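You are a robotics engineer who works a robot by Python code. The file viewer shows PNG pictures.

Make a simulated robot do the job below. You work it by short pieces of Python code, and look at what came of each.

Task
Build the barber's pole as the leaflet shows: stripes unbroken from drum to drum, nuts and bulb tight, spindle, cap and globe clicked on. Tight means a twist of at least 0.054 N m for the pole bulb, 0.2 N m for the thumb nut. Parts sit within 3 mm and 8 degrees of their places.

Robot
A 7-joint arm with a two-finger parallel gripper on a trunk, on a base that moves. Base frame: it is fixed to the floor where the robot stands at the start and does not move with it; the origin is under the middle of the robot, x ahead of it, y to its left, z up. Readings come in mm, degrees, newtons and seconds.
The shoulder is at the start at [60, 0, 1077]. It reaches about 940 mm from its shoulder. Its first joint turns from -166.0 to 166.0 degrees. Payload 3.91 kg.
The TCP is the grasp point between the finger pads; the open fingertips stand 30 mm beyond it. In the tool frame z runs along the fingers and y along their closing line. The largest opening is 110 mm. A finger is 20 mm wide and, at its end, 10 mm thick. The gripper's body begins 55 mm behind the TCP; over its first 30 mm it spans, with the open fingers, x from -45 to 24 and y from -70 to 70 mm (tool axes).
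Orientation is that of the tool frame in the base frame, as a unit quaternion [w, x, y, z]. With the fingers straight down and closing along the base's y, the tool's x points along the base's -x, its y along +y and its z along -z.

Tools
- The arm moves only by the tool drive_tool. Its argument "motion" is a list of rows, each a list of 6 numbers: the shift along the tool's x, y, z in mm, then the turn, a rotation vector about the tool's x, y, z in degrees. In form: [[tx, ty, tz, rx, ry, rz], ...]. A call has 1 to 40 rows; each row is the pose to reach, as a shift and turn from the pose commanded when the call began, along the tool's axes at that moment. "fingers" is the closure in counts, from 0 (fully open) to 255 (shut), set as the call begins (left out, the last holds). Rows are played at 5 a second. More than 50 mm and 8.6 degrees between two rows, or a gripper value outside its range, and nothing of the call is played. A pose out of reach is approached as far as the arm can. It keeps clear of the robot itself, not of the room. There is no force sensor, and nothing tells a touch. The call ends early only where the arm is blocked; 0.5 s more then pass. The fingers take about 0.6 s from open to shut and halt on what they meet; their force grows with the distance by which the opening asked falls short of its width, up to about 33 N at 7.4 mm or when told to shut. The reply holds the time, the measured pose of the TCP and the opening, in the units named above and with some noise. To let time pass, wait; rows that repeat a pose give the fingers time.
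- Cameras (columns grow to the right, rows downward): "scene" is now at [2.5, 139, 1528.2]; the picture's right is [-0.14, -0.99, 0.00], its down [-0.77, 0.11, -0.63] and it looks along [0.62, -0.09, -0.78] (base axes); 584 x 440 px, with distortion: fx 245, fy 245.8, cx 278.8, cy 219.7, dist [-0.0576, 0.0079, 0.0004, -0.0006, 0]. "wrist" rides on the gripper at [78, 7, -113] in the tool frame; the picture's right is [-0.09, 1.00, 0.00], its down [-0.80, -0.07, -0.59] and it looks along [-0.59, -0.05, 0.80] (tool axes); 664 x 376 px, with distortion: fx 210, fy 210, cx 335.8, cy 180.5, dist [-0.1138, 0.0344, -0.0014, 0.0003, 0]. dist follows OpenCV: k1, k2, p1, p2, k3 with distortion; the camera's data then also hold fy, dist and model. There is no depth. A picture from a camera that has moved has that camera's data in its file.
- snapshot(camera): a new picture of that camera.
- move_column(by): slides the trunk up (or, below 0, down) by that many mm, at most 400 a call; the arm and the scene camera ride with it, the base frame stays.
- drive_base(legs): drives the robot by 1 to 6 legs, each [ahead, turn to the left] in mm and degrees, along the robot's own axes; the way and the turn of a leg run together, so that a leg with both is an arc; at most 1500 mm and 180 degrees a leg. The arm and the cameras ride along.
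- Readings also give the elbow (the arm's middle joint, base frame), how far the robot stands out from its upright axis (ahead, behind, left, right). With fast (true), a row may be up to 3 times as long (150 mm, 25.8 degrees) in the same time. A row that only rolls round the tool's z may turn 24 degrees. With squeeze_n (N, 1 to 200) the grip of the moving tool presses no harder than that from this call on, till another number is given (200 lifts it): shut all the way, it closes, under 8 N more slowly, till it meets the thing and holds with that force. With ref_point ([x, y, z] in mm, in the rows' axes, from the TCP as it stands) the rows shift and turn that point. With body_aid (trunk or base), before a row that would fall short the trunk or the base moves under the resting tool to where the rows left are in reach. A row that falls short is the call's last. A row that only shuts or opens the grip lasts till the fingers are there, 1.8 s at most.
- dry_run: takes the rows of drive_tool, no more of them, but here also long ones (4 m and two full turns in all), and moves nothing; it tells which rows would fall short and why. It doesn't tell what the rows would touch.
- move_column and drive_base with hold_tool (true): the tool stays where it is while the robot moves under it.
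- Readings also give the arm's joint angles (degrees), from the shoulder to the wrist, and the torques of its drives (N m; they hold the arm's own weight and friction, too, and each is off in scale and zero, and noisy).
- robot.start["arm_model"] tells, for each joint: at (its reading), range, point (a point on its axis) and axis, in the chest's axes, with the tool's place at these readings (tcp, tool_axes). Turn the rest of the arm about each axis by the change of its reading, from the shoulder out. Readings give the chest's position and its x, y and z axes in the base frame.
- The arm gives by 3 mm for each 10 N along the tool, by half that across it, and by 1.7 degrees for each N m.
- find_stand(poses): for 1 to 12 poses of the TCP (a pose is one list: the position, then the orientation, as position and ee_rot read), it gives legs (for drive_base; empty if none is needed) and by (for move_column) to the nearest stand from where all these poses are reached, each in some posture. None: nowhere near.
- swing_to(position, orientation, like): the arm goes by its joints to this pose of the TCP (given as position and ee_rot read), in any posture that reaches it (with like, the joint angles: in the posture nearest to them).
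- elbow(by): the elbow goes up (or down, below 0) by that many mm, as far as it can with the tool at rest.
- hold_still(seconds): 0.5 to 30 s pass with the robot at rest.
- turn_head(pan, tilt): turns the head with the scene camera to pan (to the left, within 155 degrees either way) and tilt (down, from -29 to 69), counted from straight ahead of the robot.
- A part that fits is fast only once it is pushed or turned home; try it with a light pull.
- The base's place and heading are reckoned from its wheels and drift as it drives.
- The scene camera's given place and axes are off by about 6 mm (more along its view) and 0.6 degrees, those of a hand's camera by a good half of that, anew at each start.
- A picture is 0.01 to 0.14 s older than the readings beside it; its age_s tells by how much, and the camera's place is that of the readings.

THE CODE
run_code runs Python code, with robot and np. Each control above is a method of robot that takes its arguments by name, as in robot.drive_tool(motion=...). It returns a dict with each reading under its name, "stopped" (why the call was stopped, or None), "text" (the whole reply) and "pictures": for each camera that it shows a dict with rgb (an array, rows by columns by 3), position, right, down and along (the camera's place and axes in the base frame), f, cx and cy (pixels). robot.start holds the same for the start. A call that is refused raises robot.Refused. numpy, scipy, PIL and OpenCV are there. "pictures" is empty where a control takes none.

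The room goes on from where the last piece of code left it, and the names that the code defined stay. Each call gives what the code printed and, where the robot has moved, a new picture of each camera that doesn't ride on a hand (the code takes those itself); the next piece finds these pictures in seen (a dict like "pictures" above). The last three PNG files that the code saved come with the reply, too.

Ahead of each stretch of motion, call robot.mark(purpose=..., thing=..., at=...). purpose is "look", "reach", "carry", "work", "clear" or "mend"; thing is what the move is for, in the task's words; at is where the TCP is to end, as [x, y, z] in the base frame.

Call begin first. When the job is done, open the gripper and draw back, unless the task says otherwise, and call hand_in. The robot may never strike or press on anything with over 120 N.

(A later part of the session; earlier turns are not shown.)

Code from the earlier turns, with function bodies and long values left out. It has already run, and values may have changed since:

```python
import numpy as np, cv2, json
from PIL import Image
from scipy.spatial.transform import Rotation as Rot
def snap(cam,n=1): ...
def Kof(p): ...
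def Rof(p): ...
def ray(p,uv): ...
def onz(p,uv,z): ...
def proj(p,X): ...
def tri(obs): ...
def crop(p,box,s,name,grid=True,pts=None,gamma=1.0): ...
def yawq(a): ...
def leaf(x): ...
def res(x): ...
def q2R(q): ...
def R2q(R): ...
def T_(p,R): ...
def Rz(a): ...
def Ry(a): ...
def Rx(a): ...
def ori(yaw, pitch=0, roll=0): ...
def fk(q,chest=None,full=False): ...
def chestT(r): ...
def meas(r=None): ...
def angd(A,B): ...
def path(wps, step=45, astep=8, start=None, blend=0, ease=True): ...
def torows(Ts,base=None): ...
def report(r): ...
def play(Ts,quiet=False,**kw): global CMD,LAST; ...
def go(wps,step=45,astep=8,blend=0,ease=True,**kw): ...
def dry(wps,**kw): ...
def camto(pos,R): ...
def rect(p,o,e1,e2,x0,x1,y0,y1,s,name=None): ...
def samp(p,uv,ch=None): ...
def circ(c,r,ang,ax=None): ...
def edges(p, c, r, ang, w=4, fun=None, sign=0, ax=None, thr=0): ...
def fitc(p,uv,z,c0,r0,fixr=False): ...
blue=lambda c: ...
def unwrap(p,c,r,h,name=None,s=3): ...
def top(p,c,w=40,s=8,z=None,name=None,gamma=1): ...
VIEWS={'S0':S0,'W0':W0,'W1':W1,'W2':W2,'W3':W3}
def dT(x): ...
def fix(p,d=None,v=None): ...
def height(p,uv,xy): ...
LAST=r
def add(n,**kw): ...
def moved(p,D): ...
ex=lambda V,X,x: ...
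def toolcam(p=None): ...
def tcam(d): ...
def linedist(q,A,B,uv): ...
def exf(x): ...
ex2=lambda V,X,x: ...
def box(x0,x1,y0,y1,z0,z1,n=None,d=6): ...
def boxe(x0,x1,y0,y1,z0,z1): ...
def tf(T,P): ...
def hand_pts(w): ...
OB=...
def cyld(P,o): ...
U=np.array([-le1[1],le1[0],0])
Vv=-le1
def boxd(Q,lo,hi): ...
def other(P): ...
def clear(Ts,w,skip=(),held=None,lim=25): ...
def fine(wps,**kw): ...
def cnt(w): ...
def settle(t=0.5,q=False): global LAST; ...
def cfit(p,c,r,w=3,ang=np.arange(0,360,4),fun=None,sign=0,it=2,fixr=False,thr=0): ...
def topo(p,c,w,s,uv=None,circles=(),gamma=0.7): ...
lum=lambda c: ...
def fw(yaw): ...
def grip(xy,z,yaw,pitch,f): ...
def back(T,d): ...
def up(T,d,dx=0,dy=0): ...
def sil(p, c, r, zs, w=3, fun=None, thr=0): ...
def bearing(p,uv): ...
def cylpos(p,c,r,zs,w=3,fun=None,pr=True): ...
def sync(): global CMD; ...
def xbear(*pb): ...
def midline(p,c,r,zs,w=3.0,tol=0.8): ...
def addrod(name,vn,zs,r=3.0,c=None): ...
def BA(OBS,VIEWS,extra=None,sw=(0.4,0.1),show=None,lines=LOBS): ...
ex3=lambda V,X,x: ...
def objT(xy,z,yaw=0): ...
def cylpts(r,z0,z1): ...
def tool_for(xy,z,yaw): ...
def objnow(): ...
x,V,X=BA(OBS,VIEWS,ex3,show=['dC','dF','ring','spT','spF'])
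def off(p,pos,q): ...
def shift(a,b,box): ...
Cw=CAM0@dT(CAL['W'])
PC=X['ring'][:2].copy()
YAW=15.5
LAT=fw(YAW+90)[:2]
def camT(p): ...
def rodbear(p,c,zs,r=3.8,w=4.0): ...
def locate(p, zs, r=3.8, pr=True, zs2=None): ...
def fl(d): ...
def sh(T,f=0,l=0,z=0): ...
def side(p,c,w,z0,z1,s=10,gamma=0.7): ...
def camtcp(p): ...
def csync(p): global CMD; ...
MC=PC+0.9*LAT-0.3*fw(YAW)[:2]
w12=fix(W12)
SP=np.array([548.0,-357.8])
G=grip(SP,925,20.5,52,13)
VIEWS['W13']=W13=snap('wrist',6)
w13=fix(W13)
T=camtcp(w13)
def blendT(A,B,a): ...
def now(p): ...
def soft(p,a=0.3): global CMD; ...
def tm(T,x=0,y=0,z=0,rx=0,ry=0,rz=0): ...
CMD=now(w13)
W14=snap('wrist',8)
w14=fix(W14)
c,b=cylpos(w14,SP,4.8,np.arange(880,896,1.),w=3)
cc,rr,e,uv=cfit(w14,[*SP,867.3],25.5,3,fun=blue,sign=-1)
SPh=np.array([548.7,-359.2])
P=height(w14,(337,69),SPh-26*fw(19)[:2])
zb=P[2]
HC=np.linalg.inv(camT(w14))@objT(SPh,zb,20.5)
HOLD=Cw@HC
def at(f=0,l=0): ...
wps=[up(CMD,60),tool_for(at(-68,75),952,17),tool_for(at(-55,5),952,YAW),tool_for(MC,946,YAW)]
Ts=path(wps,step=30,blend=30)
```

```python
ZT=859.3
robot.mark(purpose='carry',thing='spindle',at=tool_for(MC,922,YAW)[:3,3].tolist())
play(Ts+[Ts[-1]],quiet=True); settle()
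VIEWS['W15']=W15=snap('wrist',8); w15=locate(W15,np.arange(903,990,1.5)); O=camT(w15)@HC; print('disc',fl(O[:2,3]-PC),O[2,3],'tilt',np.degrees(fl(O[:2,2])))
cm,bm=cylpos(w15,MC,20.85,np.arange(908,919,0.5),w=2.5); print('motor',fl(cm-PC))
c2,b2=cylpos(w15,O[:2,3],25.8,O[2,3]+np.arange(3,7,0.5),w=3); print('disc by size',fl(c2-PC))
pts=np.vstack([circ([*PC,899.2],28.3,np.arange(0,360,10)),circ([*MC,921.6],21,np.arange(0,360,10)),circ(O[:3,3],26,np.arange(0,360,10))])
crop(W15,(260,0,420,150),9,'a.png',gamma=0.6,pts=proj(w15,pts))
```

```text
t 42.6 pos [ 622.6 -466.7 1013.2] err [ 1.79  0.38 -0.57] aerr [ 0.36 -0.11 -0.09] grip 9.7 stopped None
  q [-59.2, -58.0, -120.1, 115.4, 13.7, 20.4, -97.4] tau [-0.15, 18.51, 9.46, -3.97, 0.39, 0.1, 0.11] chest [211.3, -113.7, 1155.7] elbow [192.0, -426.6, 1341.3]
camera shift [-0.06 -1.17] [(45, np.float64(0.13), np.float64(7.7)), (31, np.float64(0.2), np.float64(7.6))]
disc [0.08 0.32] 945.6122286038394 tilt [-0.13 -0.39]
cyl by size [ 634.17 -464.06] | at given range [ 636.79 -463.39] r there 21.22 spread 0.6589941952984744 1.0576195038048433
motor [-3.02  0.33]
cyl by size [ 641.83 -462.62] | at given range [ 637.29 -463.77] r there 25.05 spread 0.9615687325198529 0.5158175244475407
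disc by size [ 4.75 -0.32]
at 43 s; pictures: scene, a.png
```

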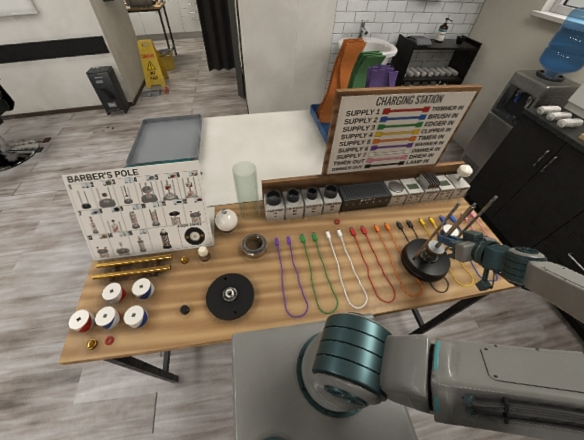

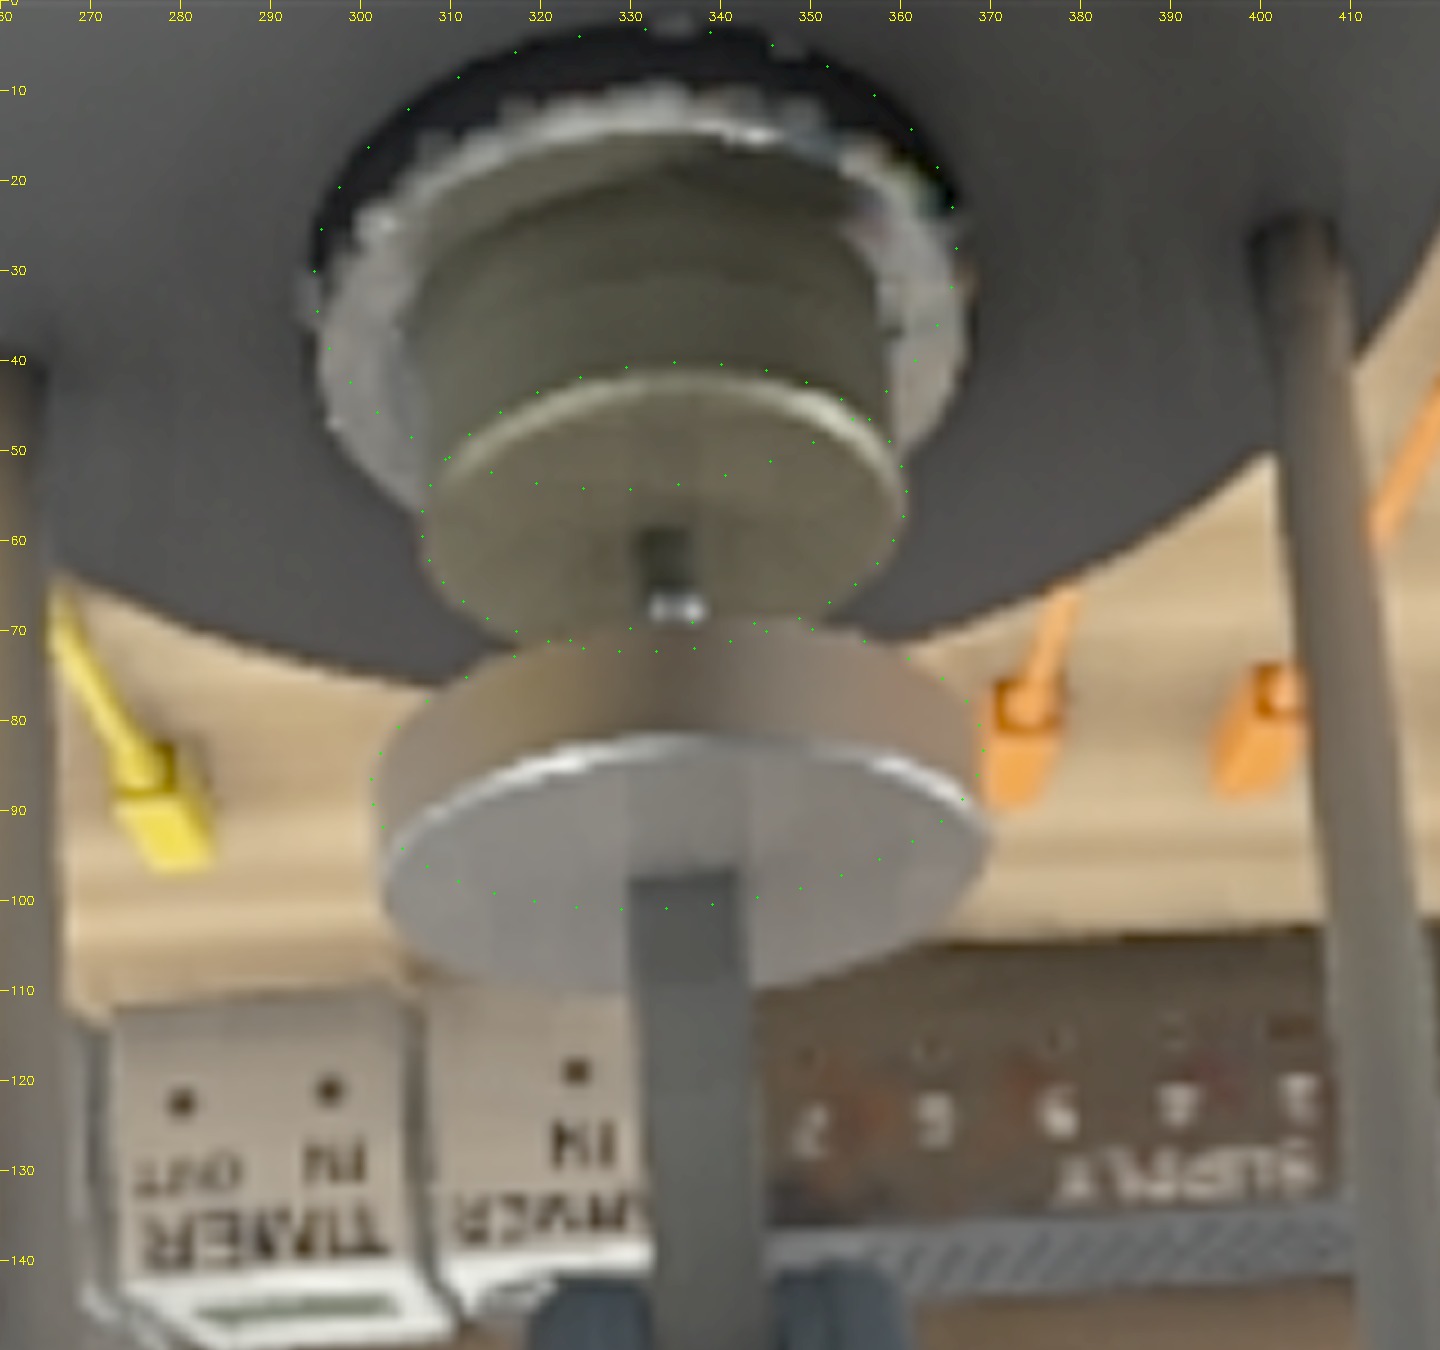

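```python
def look(zs,HCx=None,tgt=None,n=6,pr=True):
    global Wl,wl,O
    Wl=snap('wrist',n); wl=locate(Wl,zs); O=camT(wl)@(HC if HCx is None else HCx)
    d=fl(O[:2,3]-(PC if tgt is None else tgt))
    if pr: print('object off (fwd,left)',d,'z %.2f'%O[2,3],'tilt',np.degrees(fl(O[:2,2])),'yaw %.2f'%np.degrees(np.arctan2(O[1,0],O[0,0])))
    return d,O[2,3]
play([sh(CMD,-0.2,0.5,-7),sh(CMD,-0.3,0.6,-13)],quiet=True); settle()
d,z=look(np.arange(903,975,1.2),tgt=MC)
```

```text
t 43.9 pos [ 618.7 -466.3 1001.5] err [-1.66  0.28  0.73] aerr [ 0.36 -0.11 -0.09] grip 9.7 stopped None
  q [-59.2, -59.5, -120.7, 115.7, 12.9, 19.4, -98.1] tau [-0.26, 18.45, 9.56, -3.73, 0.39, 0.1, 0.14] chest [211.3, -113.8, 1155.7] elbow [190.4, -433.3, 1331.8]
camera shift [-1.11 -1.22] [(44, np.float64(0.18), np.float64(7.7)), (37, np.float64(0.22), np.float64(7.6))]
object off (fwd,left) [-1.23  1.03] z 933.47 tilt [-0.15 -0.37] yaw 15.56
at 44 s; pictures: scene
```

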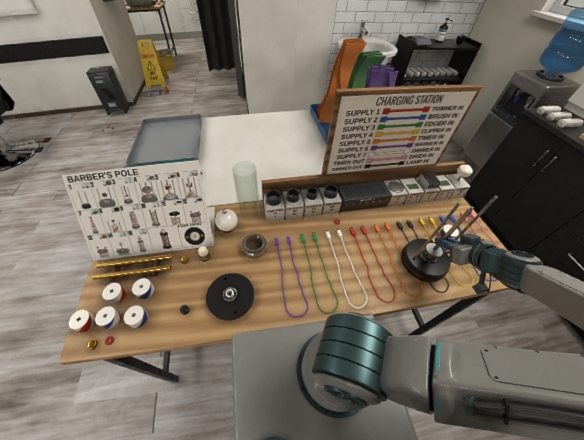

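```python
play([sh(CMD,1.1,-0.9,-1.5),sh(CMD,1.1,-0.9,-4),sh(CMD,1.1,-0.9,-7)],quiet=True); settle()
d,z=look(np.arange(903,968,1.2),tgt=MC)
crop(Wl,(270,20,410,150),8,'a.png',gamma=0.6)
```

```text
t 45.4 pos [ 622.2 -467.4  993.7] err [ 0.54 -0.25 -0.07] aerr [ 0.25 -0.03 -0.13] grip 9.7 stopped None
  q [-59.8, -60.6, -121.3, 115.3, 12.4, 18.8, -98.3] tau [-0.3, 18.15, 8.99, -3.08, 0.29, 0.14, 0.12] chest [211.2, -113.7, 1155.8] elbow [189.9, -433.4, 1327.4]
camera shift [0.29 0.3 ] [(44, np.float64(0.19), np.float64(7.7)), (32, np.float64(0.2), np.float64(7.7))]
object off (fwd,left) [ 0.43 -0.31] z 925.48 tilt [-0.15 -0.43] yaw 15.43
at 45 s; pictures: scene, a.png
```

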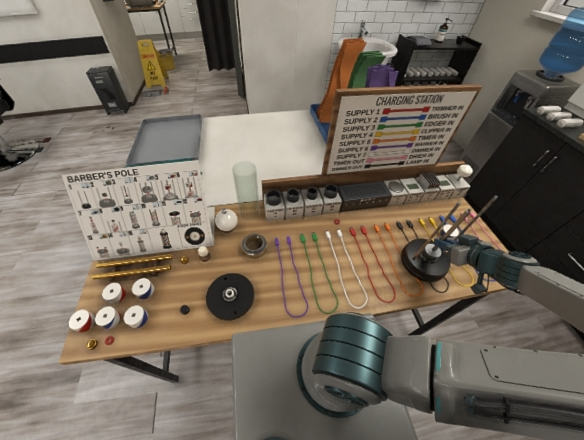

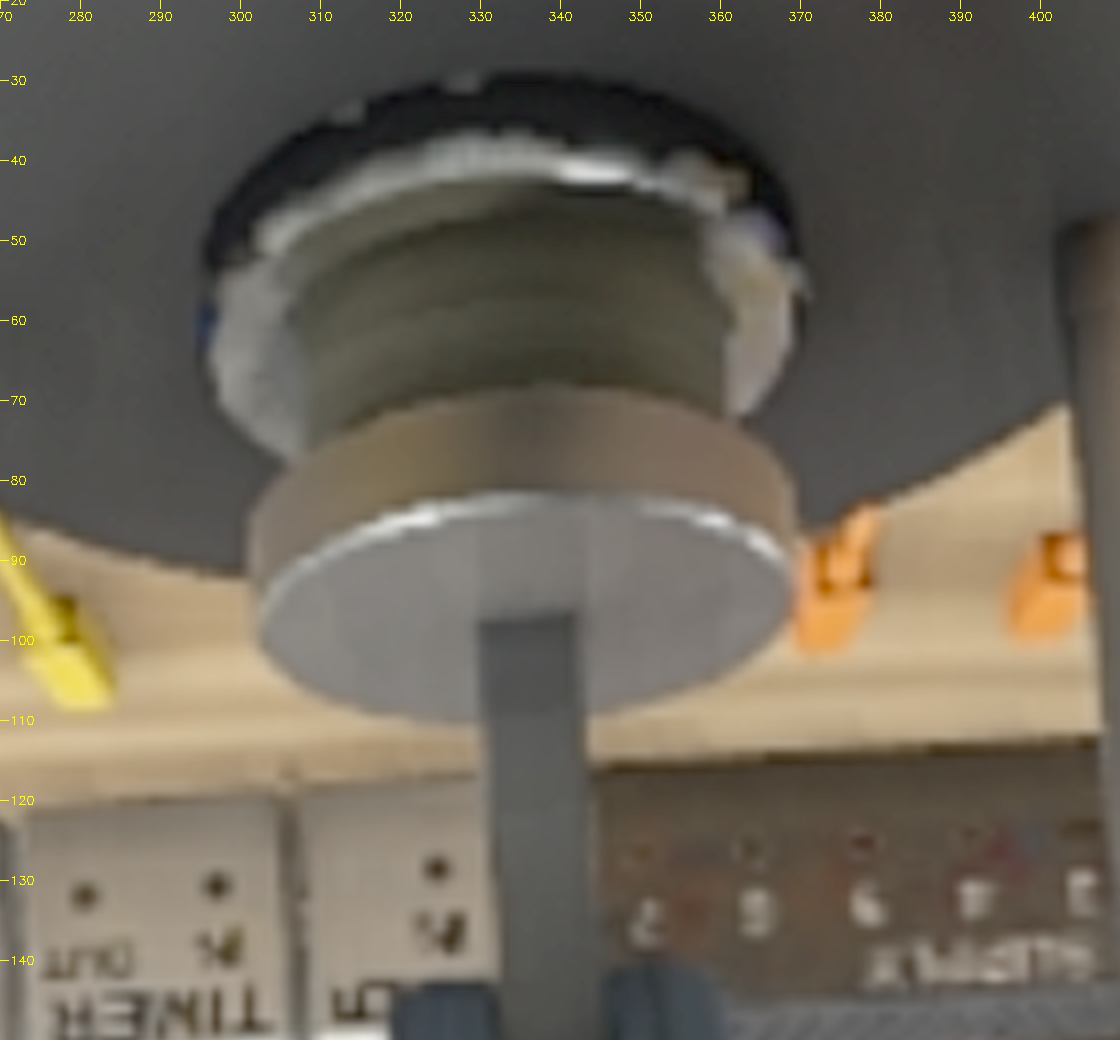

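```python
robot.mark(purpose='work',thing='spindle',at=sh(CMD,0,0,-4)[:3,3].tolist())
C0=CMD.copy()
play([sh(C0,0,0,-3),sh(C0,0.5,0,-6),sh(C0,1.5,0,-9)],quiet=True); settle()
d,z=look(np.arange(903,965,1.2),tgt=MC)
crop(Wl,(270,20,410,150),8,'a.png',gamma=0.6); print('slip',shift(W15,Wl,(305,80,368,108)))
```

```text
t 46.7 pos [ 621.3 -466.9  992.6] err [-1.81 -0.15  7.83] aerr [ 0.13 -0.3  -0.08] grip 9.7 stopped None
  q [-59.9, -61.0, -121.3, 115.1, 12.1, 18.6, -98.5] tau [-0.83, 13.92, 1.02, -1.08, -0.73, -0.44, 0.14] chest [208.8, -112.6, 1157.9] elbow [189.4, -435.1, 1326.5]
camera shift [-0.87 -0.86] [(42, np.float64(0.19), np.float64(7.7)), (34, np.float64(0.26), np.float64(7.9))]
object off (fwd,left) [ 0.47 -0.22] z 924.54 tilt [-0.24 -0.16] yaw 15.49
slip [-0.3   0.16]
at 47 s; pictures: scene, a.png
```

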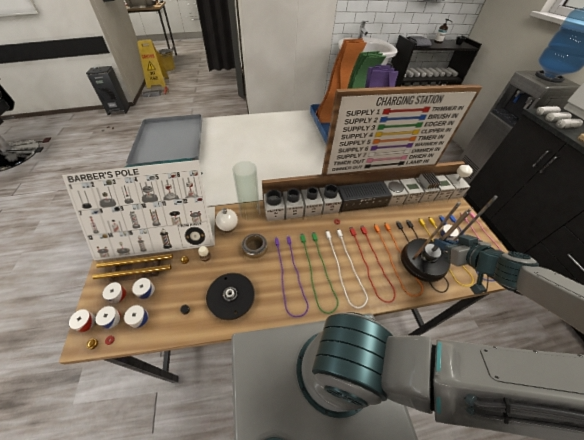

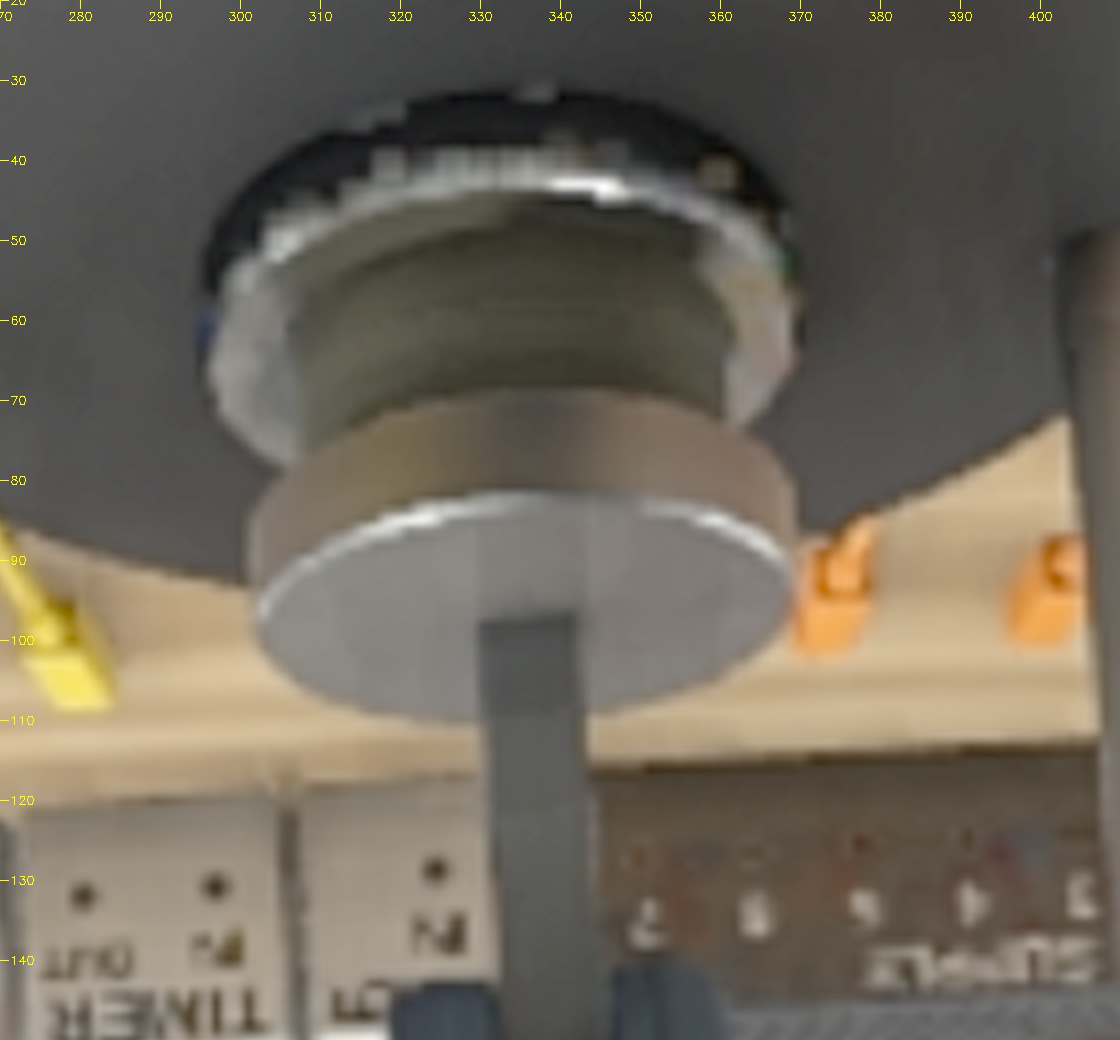

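```python
def jac(r):
    q=np.array(r['joint angles'],float); C=chestT(r); T0=fk(q,C); J=np.zeros((6,7))
    for i in range(7):
        d=q.copy(); d[i]+=0.01; T=fk(d,C); J[:3,i]=(T[:3,3]-T0[:3,3])/1000/np.radians(0.01); J[3:,i]=Rot.from_matrix(T[:3,:3]@T0[:3,:3].T).as_rotvec()/np.radians(0.01)
    return J
def force(tau0,r=None):
    r=r or LAST; J=jac(r); dt=np.array(r['joint torques'])-np.array(tau0); w=np.array([1,1,1,1,2,2,2])
    F=np.linalg.lstsq(J[:3].T*w[:,None],dt*w,rcond=None)[0]; return np.r_[fl(F),F[2]]
tau0=[-0.26,18.45,9.56,-3.73,0.39,0.1,0.14]
print('hand pushes',force(tau0))
play([sh(C0,2.3,0,-12),sh(C0,3.2,0,-16)],quiet=True); settle(); print('hand pushes',force(tau0))
d,z=look(np.arange(903,965,1.2),tgt=MC)
crop(Wl,(270,20,410,150),8,'a.png',gamma=0.6); print('slip',shift(W15,Wl,(305,80,368,108)))
```

```text
hand pushes [  0.55  -0.01 -21.4 ]
t 47.9 pos [ 622.1 -466.3  990.8] err [-2.64 -0.   13.03] aerr [ 0.35 -1.15 -0.03] grip 9.7 stopped None
  q [-59.6, -62.2, -120.9, 115.1, 11.8, 18.2, -99.0] tau [-1.86, 10.57, -4.36, 1.22, -1.51, -0.65, 0.12] chest [208.1, -112.1, 1155.5] elbow [188.0, -438.1, 1319.0]
hand pushes [  2.12   1.12 -35.8 ]
camera shift [-1.43 -0.29] [(43, np.float64(0.14), np.float64(7.7)), (29, np.float64(0.2), np.float64(7.7))]
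object off (fwd,left) [ 2.4  -0.02] z 922.17 tilt [-1.17  0.01] yaw 15.39
slip [-0.03  1.98]
at 48 s; pictures: scene, a.png
```

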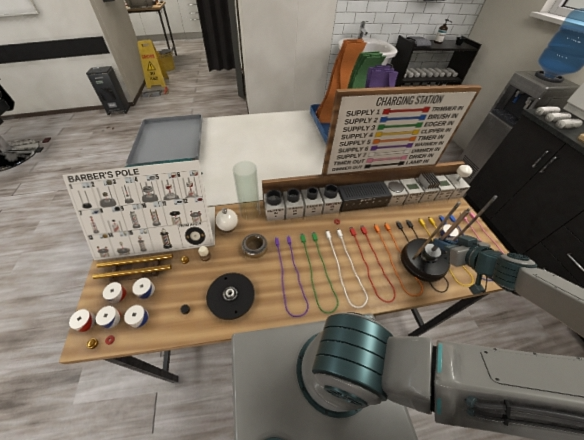

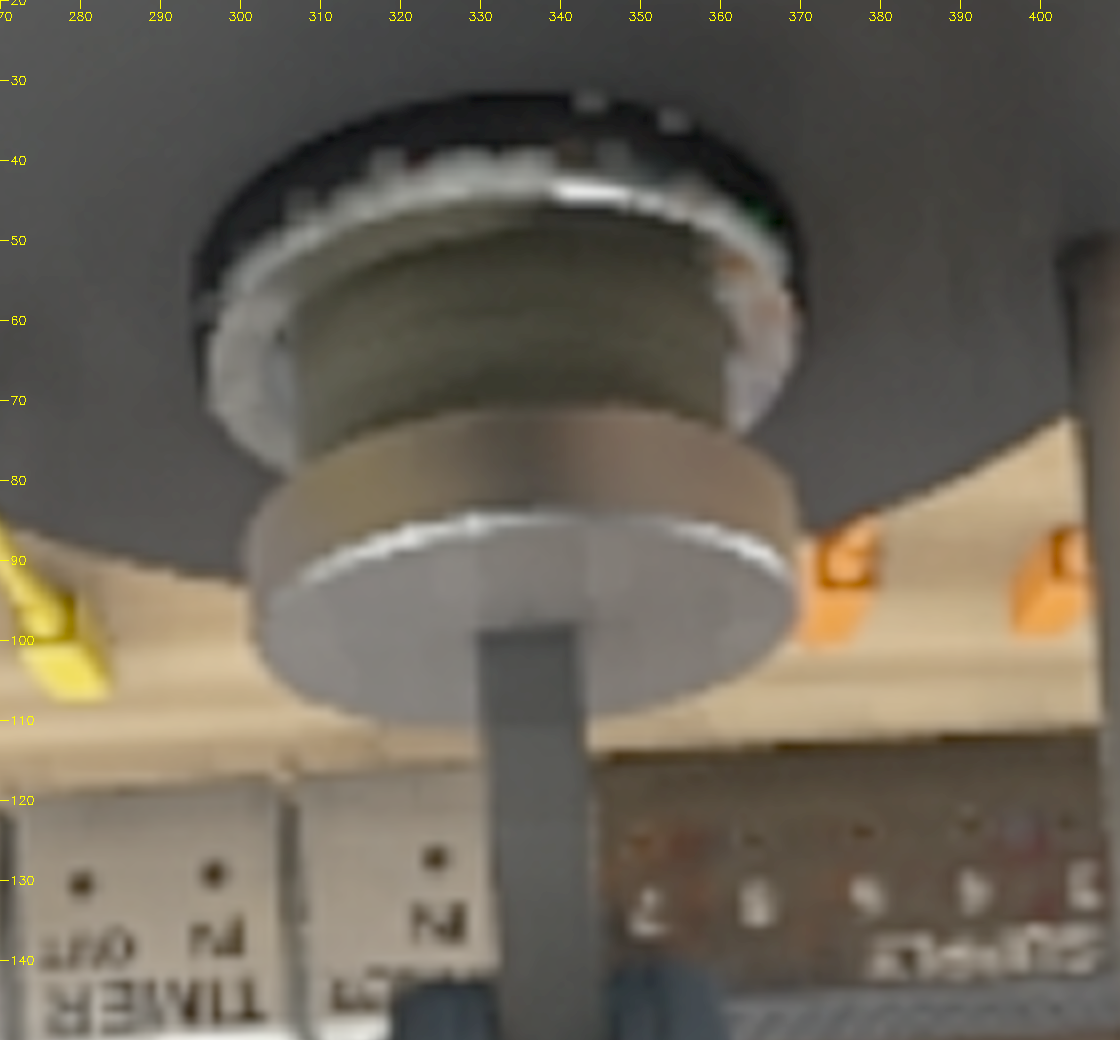

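```python
Wp=Wl
play([sh(C0,1.0,0,-8),sh(C0,-1,0,-2),sh(C0,-1.2,0,2.5)],quiet=True); settle(); print('hand pushes',force(tau0))
d,z=look(np.arange(903,965,1.2),tgt=MC)
crop(Wl,(270,20,410,150),8,'a.png',gamma=0.6); print('slip',shift(W15,Wl,(305,80,368,108)))
```

```text
t 49.3 pos [ 622.1 -466.6  995.4] err [ 1.6   0.88 -0.87] aerr [ 0.37 -0.53  0.02] grip 9.7 stopped None
  q [-59.3, -60.9, -120.6, 115.5, 11.8, 18.5, -98.1] tau [0.48, 18.55, 8.9, -2.97, 0.3, 0.46, 0.23] chest [210.9, -114.5, 1156.6] elbow [189.5, -435.1, 1325.2]
hand pushes [-2.74  2.    0.46]
camera shift [-0.47  0.62] [(46, np.float64(0.15), np.float64(7.7)), (29, np.float64(0.24), np.float64(7.8))]
object off (fwd,left) [ 1.25 -0.49] z 927.43 tilt [-0.46 -0.12] yaw 15.43
slip [-0.15  1.99]
at 49 s; pictures: scene, a.png
```

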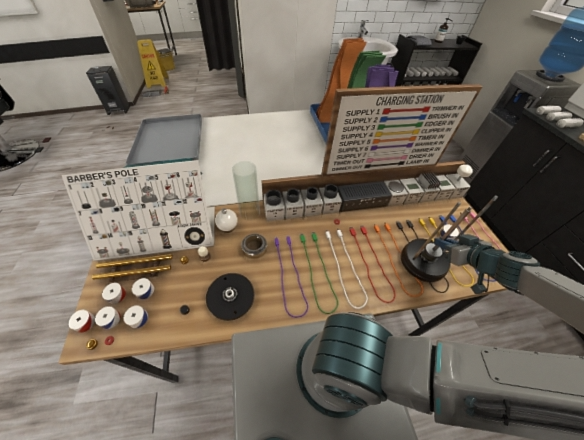

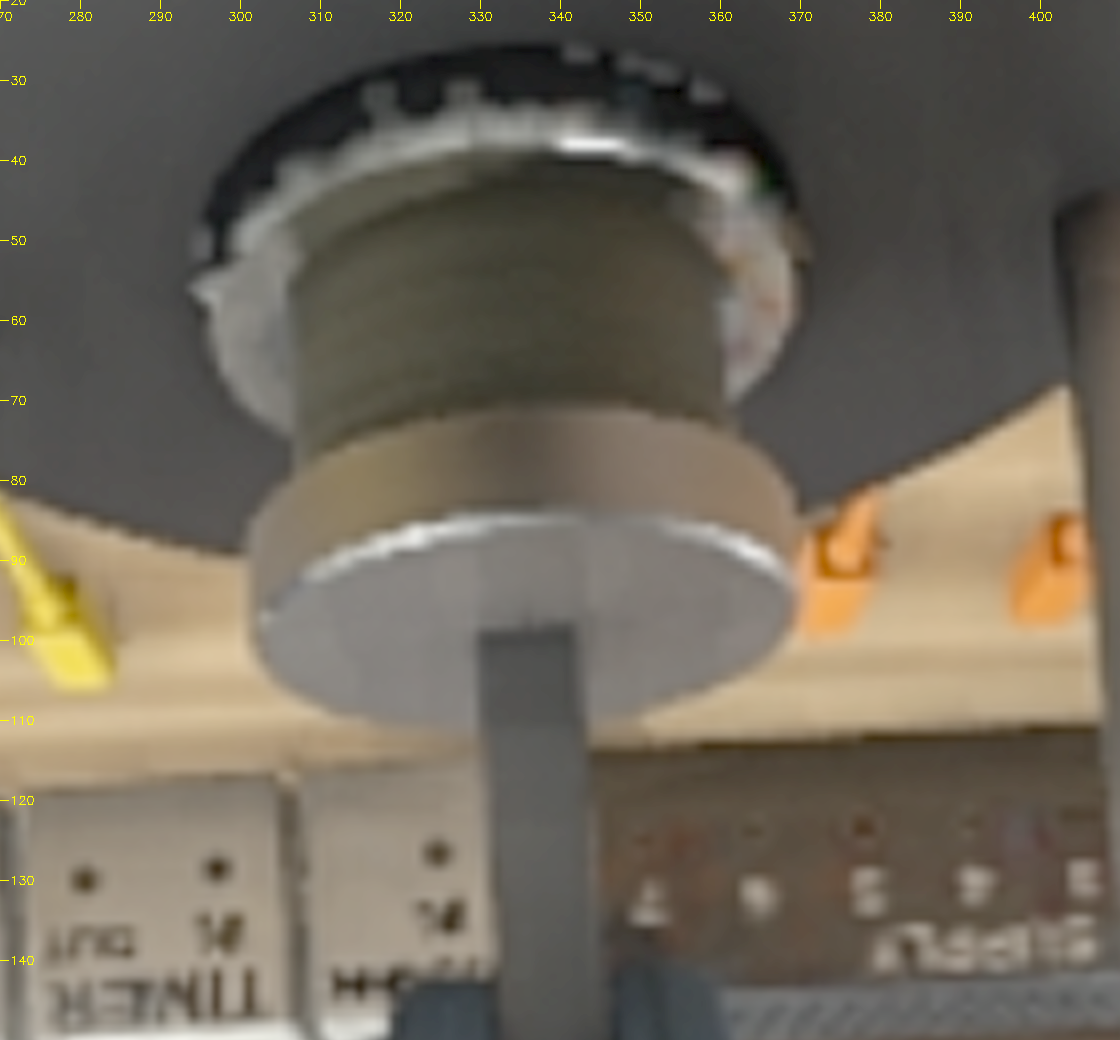

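```python
def enh(im,lo,hi): return np.clip((im.astype(float)-lo)/(hi-lo)*255,0,255).astype(np.uint8)
Wq=snap('wrist',16)
a=crop(Wq,(290,25,380,95),9,None,pts=proj(wl,circ([*MC,921.6],21,np.arange(100,290,15)))); b=crop(W15,(290,5,380,75),9,None)
Image.fromarray(np.hstack([enh(a,0,90),enh(b,0,90)])).save('a.png')
```

```text
at 49 s; pictures: a.png
```

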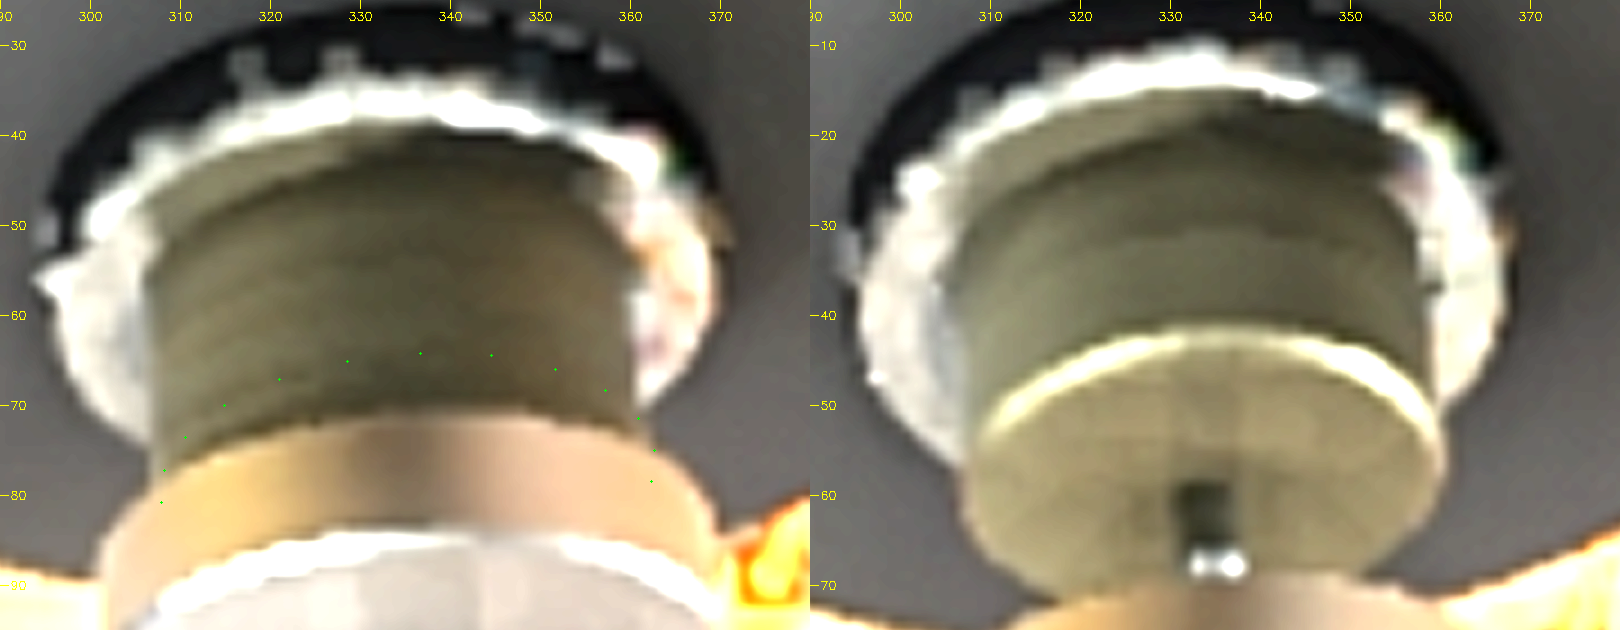

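```python
for nm,p,q in(('hover',W15,w15),('pull',Wq,wl)):
    print(nm)
    for az in (150,195,235):
        zs=np.arange(910,930,1.0); P=np.array([circ([*MC,z],21,np.arange(az-8,az+9,2)) for z in zs])
        print(az,samp(p,proj(q,P).reshape(len(zs),-1,2)).mean((1,2)).round().astype(int))
```

```text
hover
150 [ 26  28  29  30  32  33  35  34  34  34  31  30  67 128 141  96  59  49  49  49]
195 [28 28 28 27 29 34 34 34 33 33 33 31 42 71 67 52 48 45 45 46]
235 [43 45 45 45 47 48 49 48 48 48 48 48 63 90 89 68 57 56 55 55]
pull
150 [29 32 33 33 34 35 36 35 35 36 35 34 34 34 32 43 66 76 76 75]
195 [25 26 25 24 25 26 26 26 27 28 28 27 25 24 22 21 28 39 38 38]
235 [41 41 40 40 42 42 41 42 43 42 39 37 40 38 34 50 72 74 73 73]
at 49 s; pictures: none, as the robot has not moved
```

```python
play([sh(CMD,-0.4,0.2,-2.5),sh(CMD,-0.5,0.3,-5)],quiet=True)
robot.mark(purpose='clear',thing='spindle',at=back(CMD,70)[:3,3].tolist())
play([CMD],fingers=cnt(40),quiet=True); settle()
d,z=look(np.arange(903,965,1.2),tgt=MC,n=8); W16=Wl; w16=wl
cs,bs=cylpos(wl,MC,4.9,np.arange(942,960,1.),w=3); print(fl(cs-PC))
Image.fromarray(side(wl,MC,70,885,1010,8)).save('a.png')
for j4 in (135,140,143,147):
    T,P=fk([0,0,0,j4,0,0,0],None,True); print(j4,np.linalg.norm(P[5]-P[1]))
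SH=tf(T_([210.3,-112.4,1156.8],Rz(11.6)),[[60,0,0]])[0]; print(SH,SH@U,SH@Vv,np.degrees(np.arctan2(U[1],U[0])))
```

```text
t 51.4 pos [ 619.1 -466.1  991. ] err [-0.84  1.22 -0.27] aerr [ 0.3  -0.02  0.02] grip 40.7 stopped None
  q [-59.4, -61.0, -121.2, 115.5, 11.5, 18.6, -97.9] tau [-0.24, 18.49, 8.98, -3.4, 0.23, 0.02, 0.13] chest [210.5, -114.3, 1156.7] elbow [188.9, -436.7, 1324.4]
camera shift [-1.67 -0.08] [(42, np.float64(0.16), np.float64(7.7)), (30, np.float64(0.22), np.float64(7.5))]
object off (fwd,left) [-1.7   0.51] z 923.76 tilt [-0.14 -0.33] yaw 15.33
cyl by size [ 631.2  -465.08] | at given range [ 636.86 -463.7 ] r there 5.09 spread 0.17359325422308808 0.18941277613400417
[-6.15  0.14]
135 350.31158252006617
140 321.96099380693636
143 304.6657104223389
147 281.3011263759712
[ 269.07 -100.34 1156.8 ] 240.1390119501388 -157.4850054388778 12.807163204865704
at 51 s; pictures: scene, a.png
```

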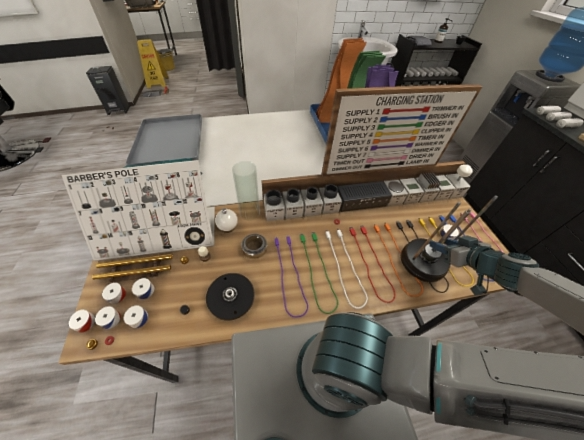

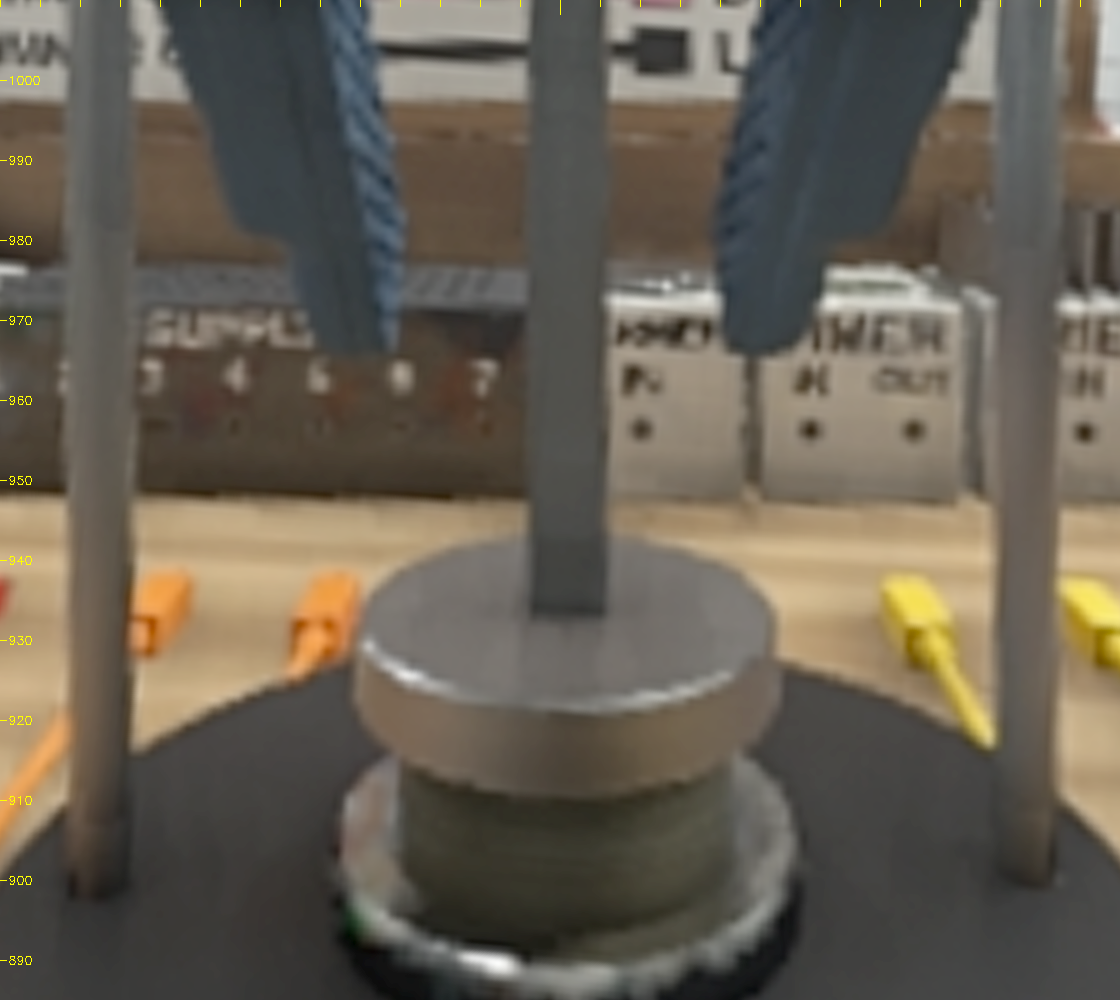

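```python
soft(w16,0.3)
OB.pop('motor'); OB['stack']=(*PC,26,899,935); OB['spindle']=(*PC,7,935,1135)
def wristp(T): return T[:3,3]-205*T[:3,2]
def arc(A,B,rmin=315,n=14,zmid=None,k=0):
    # waypoints from A to B with the wrist swinging round the shoulder, never nearer than rmin
    a,b=wristp(A)-SH,wristp(B)-SH; h=np.radians(11.6)
    aa=(np.arctan2(a[1],a[0])-h+np.pi)%(2*np.pi)-np.pi; ab=(np.arctan2(b[1],b[0])-h+np.pi)%(2*np.pi)-np.pi
    rv=Rot.from_matrix(A[:3,:3].T@B[:3,:3]).as_rotvec(); out=[]
    for t in np.linspace(0,1,n+1)[1:-1]:
        an=aa+(ab-aa)*t+h; z=a[2]+(b[2]-a[2])*t+(0 if zmid is None else zmid*np.sin(np.pi*t))
        rr=np.hypot(*a[:2])*(1-t)+np.hypot(*b[:2])*t; rr-=k*np.sin(np.pi*t); rr=max(rr,np.sqrt(max(rmin**2-z*z,0)))
        R=A[:3,:3]@Rot.from_rotvec(rv*t).as_matrix(); out.append(T_(SH+[rr*np.cos(an),rr*np.sin(an),z]+205*R[:,2],R))
    return out+[B]
def wd(Ts): 
    d=[np.linalg.norm(wristp(T)-SH) for T in Ts]; print('wrist distance %.0f..%.0f'%(min(d),max(d)))
s4=V['S4']; CO=onz(s4,(253.8,244),ZT+30)[:2]; print(CO)
w4=V['W4']; print(onz(w4,(396,116),ZT+32))
G=grip(CO,900,-3,45,20); Pre=back(G,60)
A=sh(back(CMD,55),-25,0,10)
wps=[A,sh(A,-15,110,40)]; wps+=arc(wps[-1],up(Pre,45),zmid=10,rmin=320)+[Pre]
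Ts=path(wps,blend=40); wd(Ts); clear(Ts,100,skip=('table',),lim=30); dry(wps+[G],blend=40)
print(np.array([T[:3,3] for T in Ts]).round())
```

```text
[651.13 127.45]
[654.52 127.52 891.3 ]
wrist distance 301..452
clear 22 {('finger', 'rod1'): (1.7, 6), ('finger', 'rod2'): (2.3, 0), ('body', 'rod1'): (9.1, 6)}
every row is in reach
[[ 602. -472. 1003.]
 [ 567. -478. 1027.]
 [ 540. -453. 1048.]
 [ 524. -416. 1062.]
 [ 532. -378. 1073.]
 [ 571. -360. 1070.]
 [ 609. -338. 1066.]
 [ 642. -311. 1062.]
 [ 672. -280. 1058.]
 [ 697. -244. 1054.]
 [ 715. -206. 1049.]
 [ 729. -165. 1044.]
 [ 737. -122. 1038.]
 [ 739.  -79. 1032.]
 [ 733.  -37. 1026.]
 [ 721.    4. 1019.]
 [ 703.   43. 1012.]
 [ 680.   79. 1005.]
 [ 650.  109.  998.]
 [ 611.  126.  989.]
 [ 589.  131.  955.]
 [ 589.  131.  942.]]
at 51 s; pictures: scene
```

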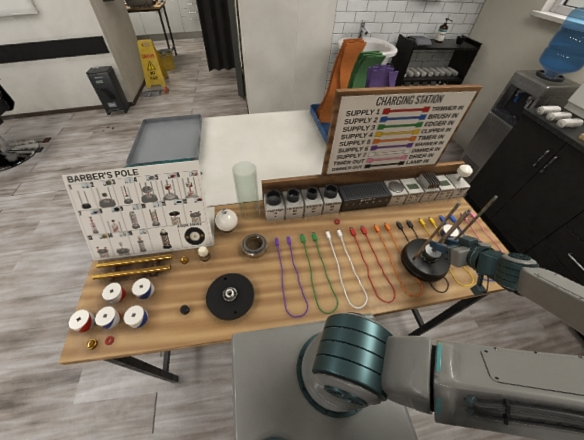

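```python
def pose_at(f,l,z,pitch=52,yaw=None): return T_(np.r_[at(f,l),z],ori(YAW if yaw is None else yaw,pitch))
A=sh(back(CMD,50),-15,0,15); B=pose_at(-75,30,1200,47)
Ts=path([A,B],blend=40); wd(Ts); clear(Ts,40,skip=('table',),lim=30)
robot.mark(purpose='reach',thing='collar',at=G[:3,3].tolist())
play(Ts,quiet=True); settle()
VIEWS['W17']=W17=snap('wrist',8); w17=locate(W17,np.arange(1050,1150,1.5))
Image.fromarray(side(w17,PC,75,1080,1185,10)).save('a.png')
for z0 in (1010,1060,1100):
    cs,bs=cylpos(w17,PC,4.9,np.arange(z0,z0+24,1.),w=3,pr=False); print(z0,np.radians(bs-np.degrees(np.arctan2(*(PC-w17['position'][:2])[::-1])))*np.linalg.norm(PC-w17['position'][:2]))
crop(W17,(0,0,664,376),2.2,'b.png')
```

```text
wrist distance 444..458
clear 7 {('finger', 'rod1'): (23.0, 0), ('finger', 'rod2'): (25.4, 0), ('finger', 'spindle'): (12.1, 0)}
t 53.7 pos [ 558.6 -454.7 1196.7] err [ 1.72  0.01 -3.3 ] aerr [0.3  0.17 0.18] grip 40.7 stopped None
  q [-39.1, -31.6, -103.6, 115.2, 20.9, 44.3, -88.2] tau [-0.35, 10.63, 6.05, -7.06, 0.56, -0.14, 0.08] chest [210.4, -114.2, 1156.5] elbow [163.9, -285.2, 1474.3]
camera shift [-1.12  0.96] [(43, np.float64(0.19), np.float64(8.3)), (39, np.float64(0.28), np.float64(7.7))]
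1010 -0.5060711188101676
1060 -0.3936341358323551
1100 -0.46864146802679957
at 54 s; pictures: scene, a.png, b.png
```

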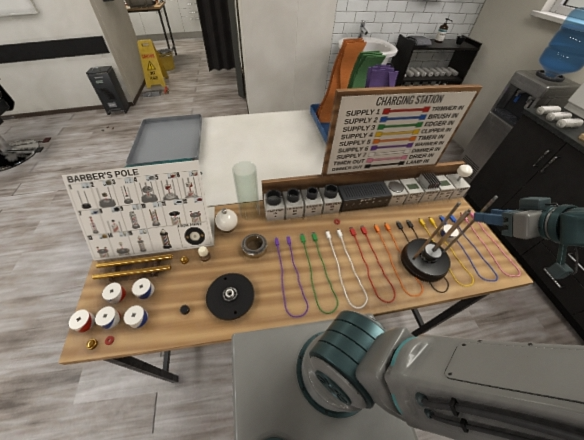

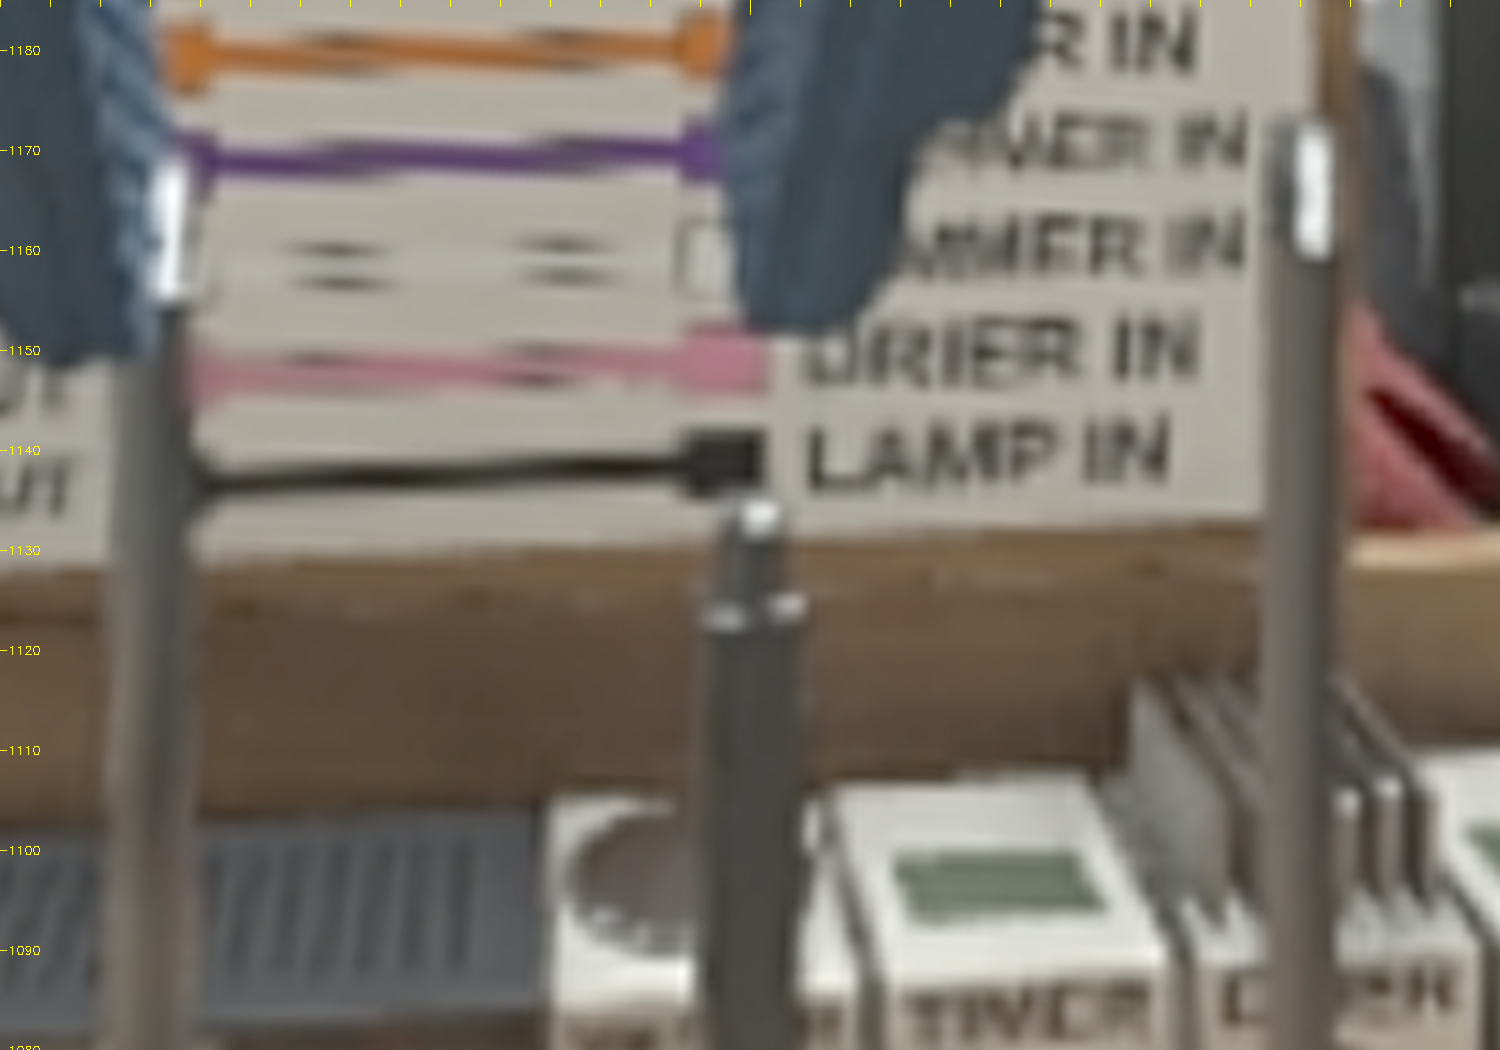

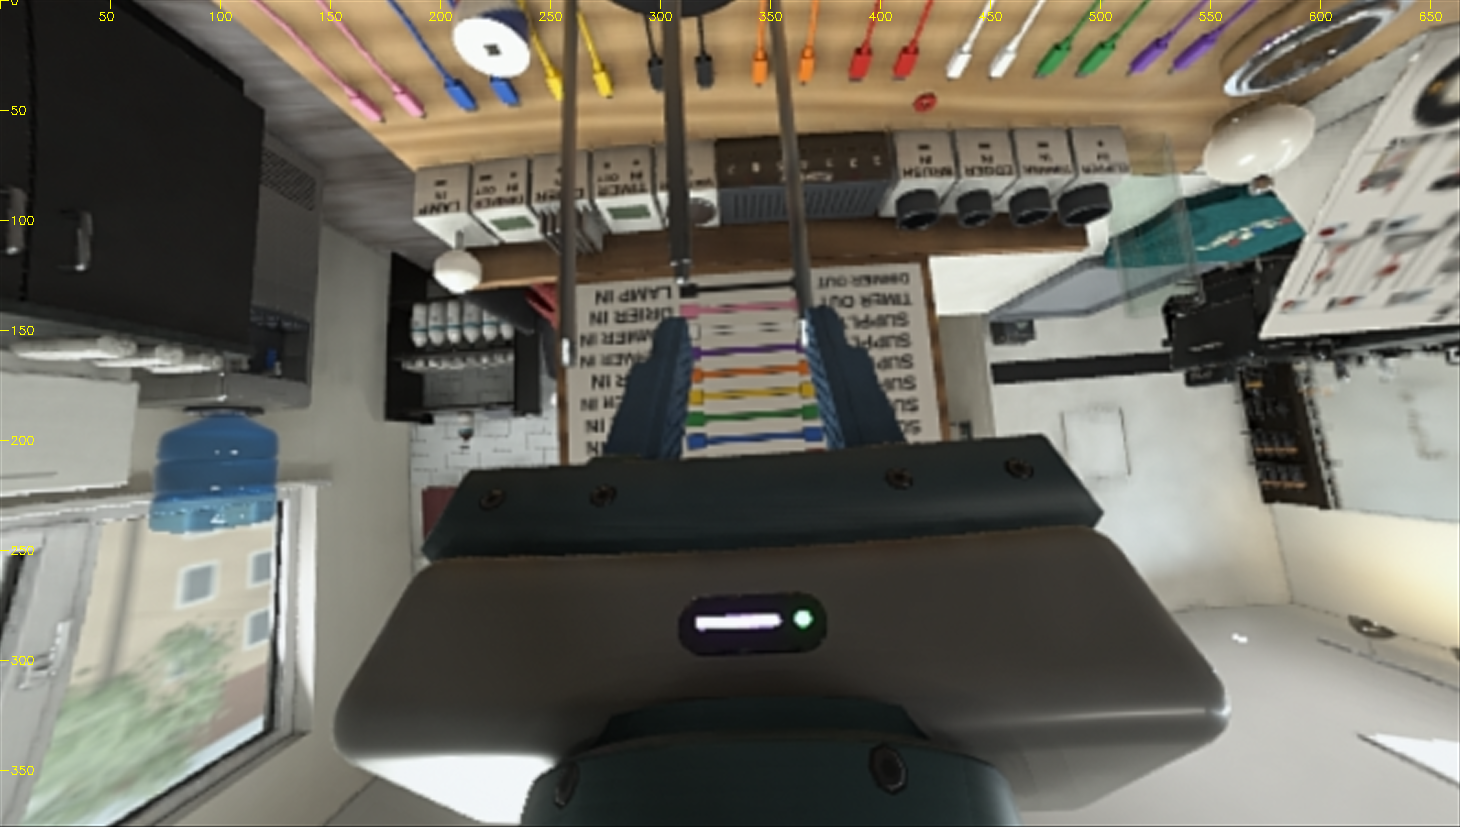

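```python
soft(w17,0.3)
CO=np.array([652.5,127.5]); OB['collar']=(*CO,44,ZT,ZT+33)
G=grip(CO,902,-3,45,20); Pre=back(G,62)
w1_=pose_at(-55,125,1228,42)
wps=[w1_]+arc(w1_,up(Pre,50,15),zmid=30,rmin=318)+[Pre]
Ts=path(wps,blend=40); wd(Ts); o=clear(Ts,104,skip=('table',),lim=40); dry(wps+[G],blend=40)
print(np.array([T[:3,3] for T in Ts]).round()[::2])
```

```text
wrist distance 303..443
clear 19 {('finger', 'rod1'): (27.6, 3), ('finger', 'collar'): (37.7, 18)}
every row is in reach
[[ 556. -433. 1205.]
 [ 568. -351. 1223.]
 [ 636. -298. 1205.]
 [ 689. -230. 1182.]
 [ 719. -151. 1155.]
 [ 724.  -69. 1122.]
 [ 706.    8. 1084.]
 [ 671.   79. 1043.]
 [ 613.  126.  997.]
 [ 589.  131.  946.]]
at 54 s; pictures: scene
```

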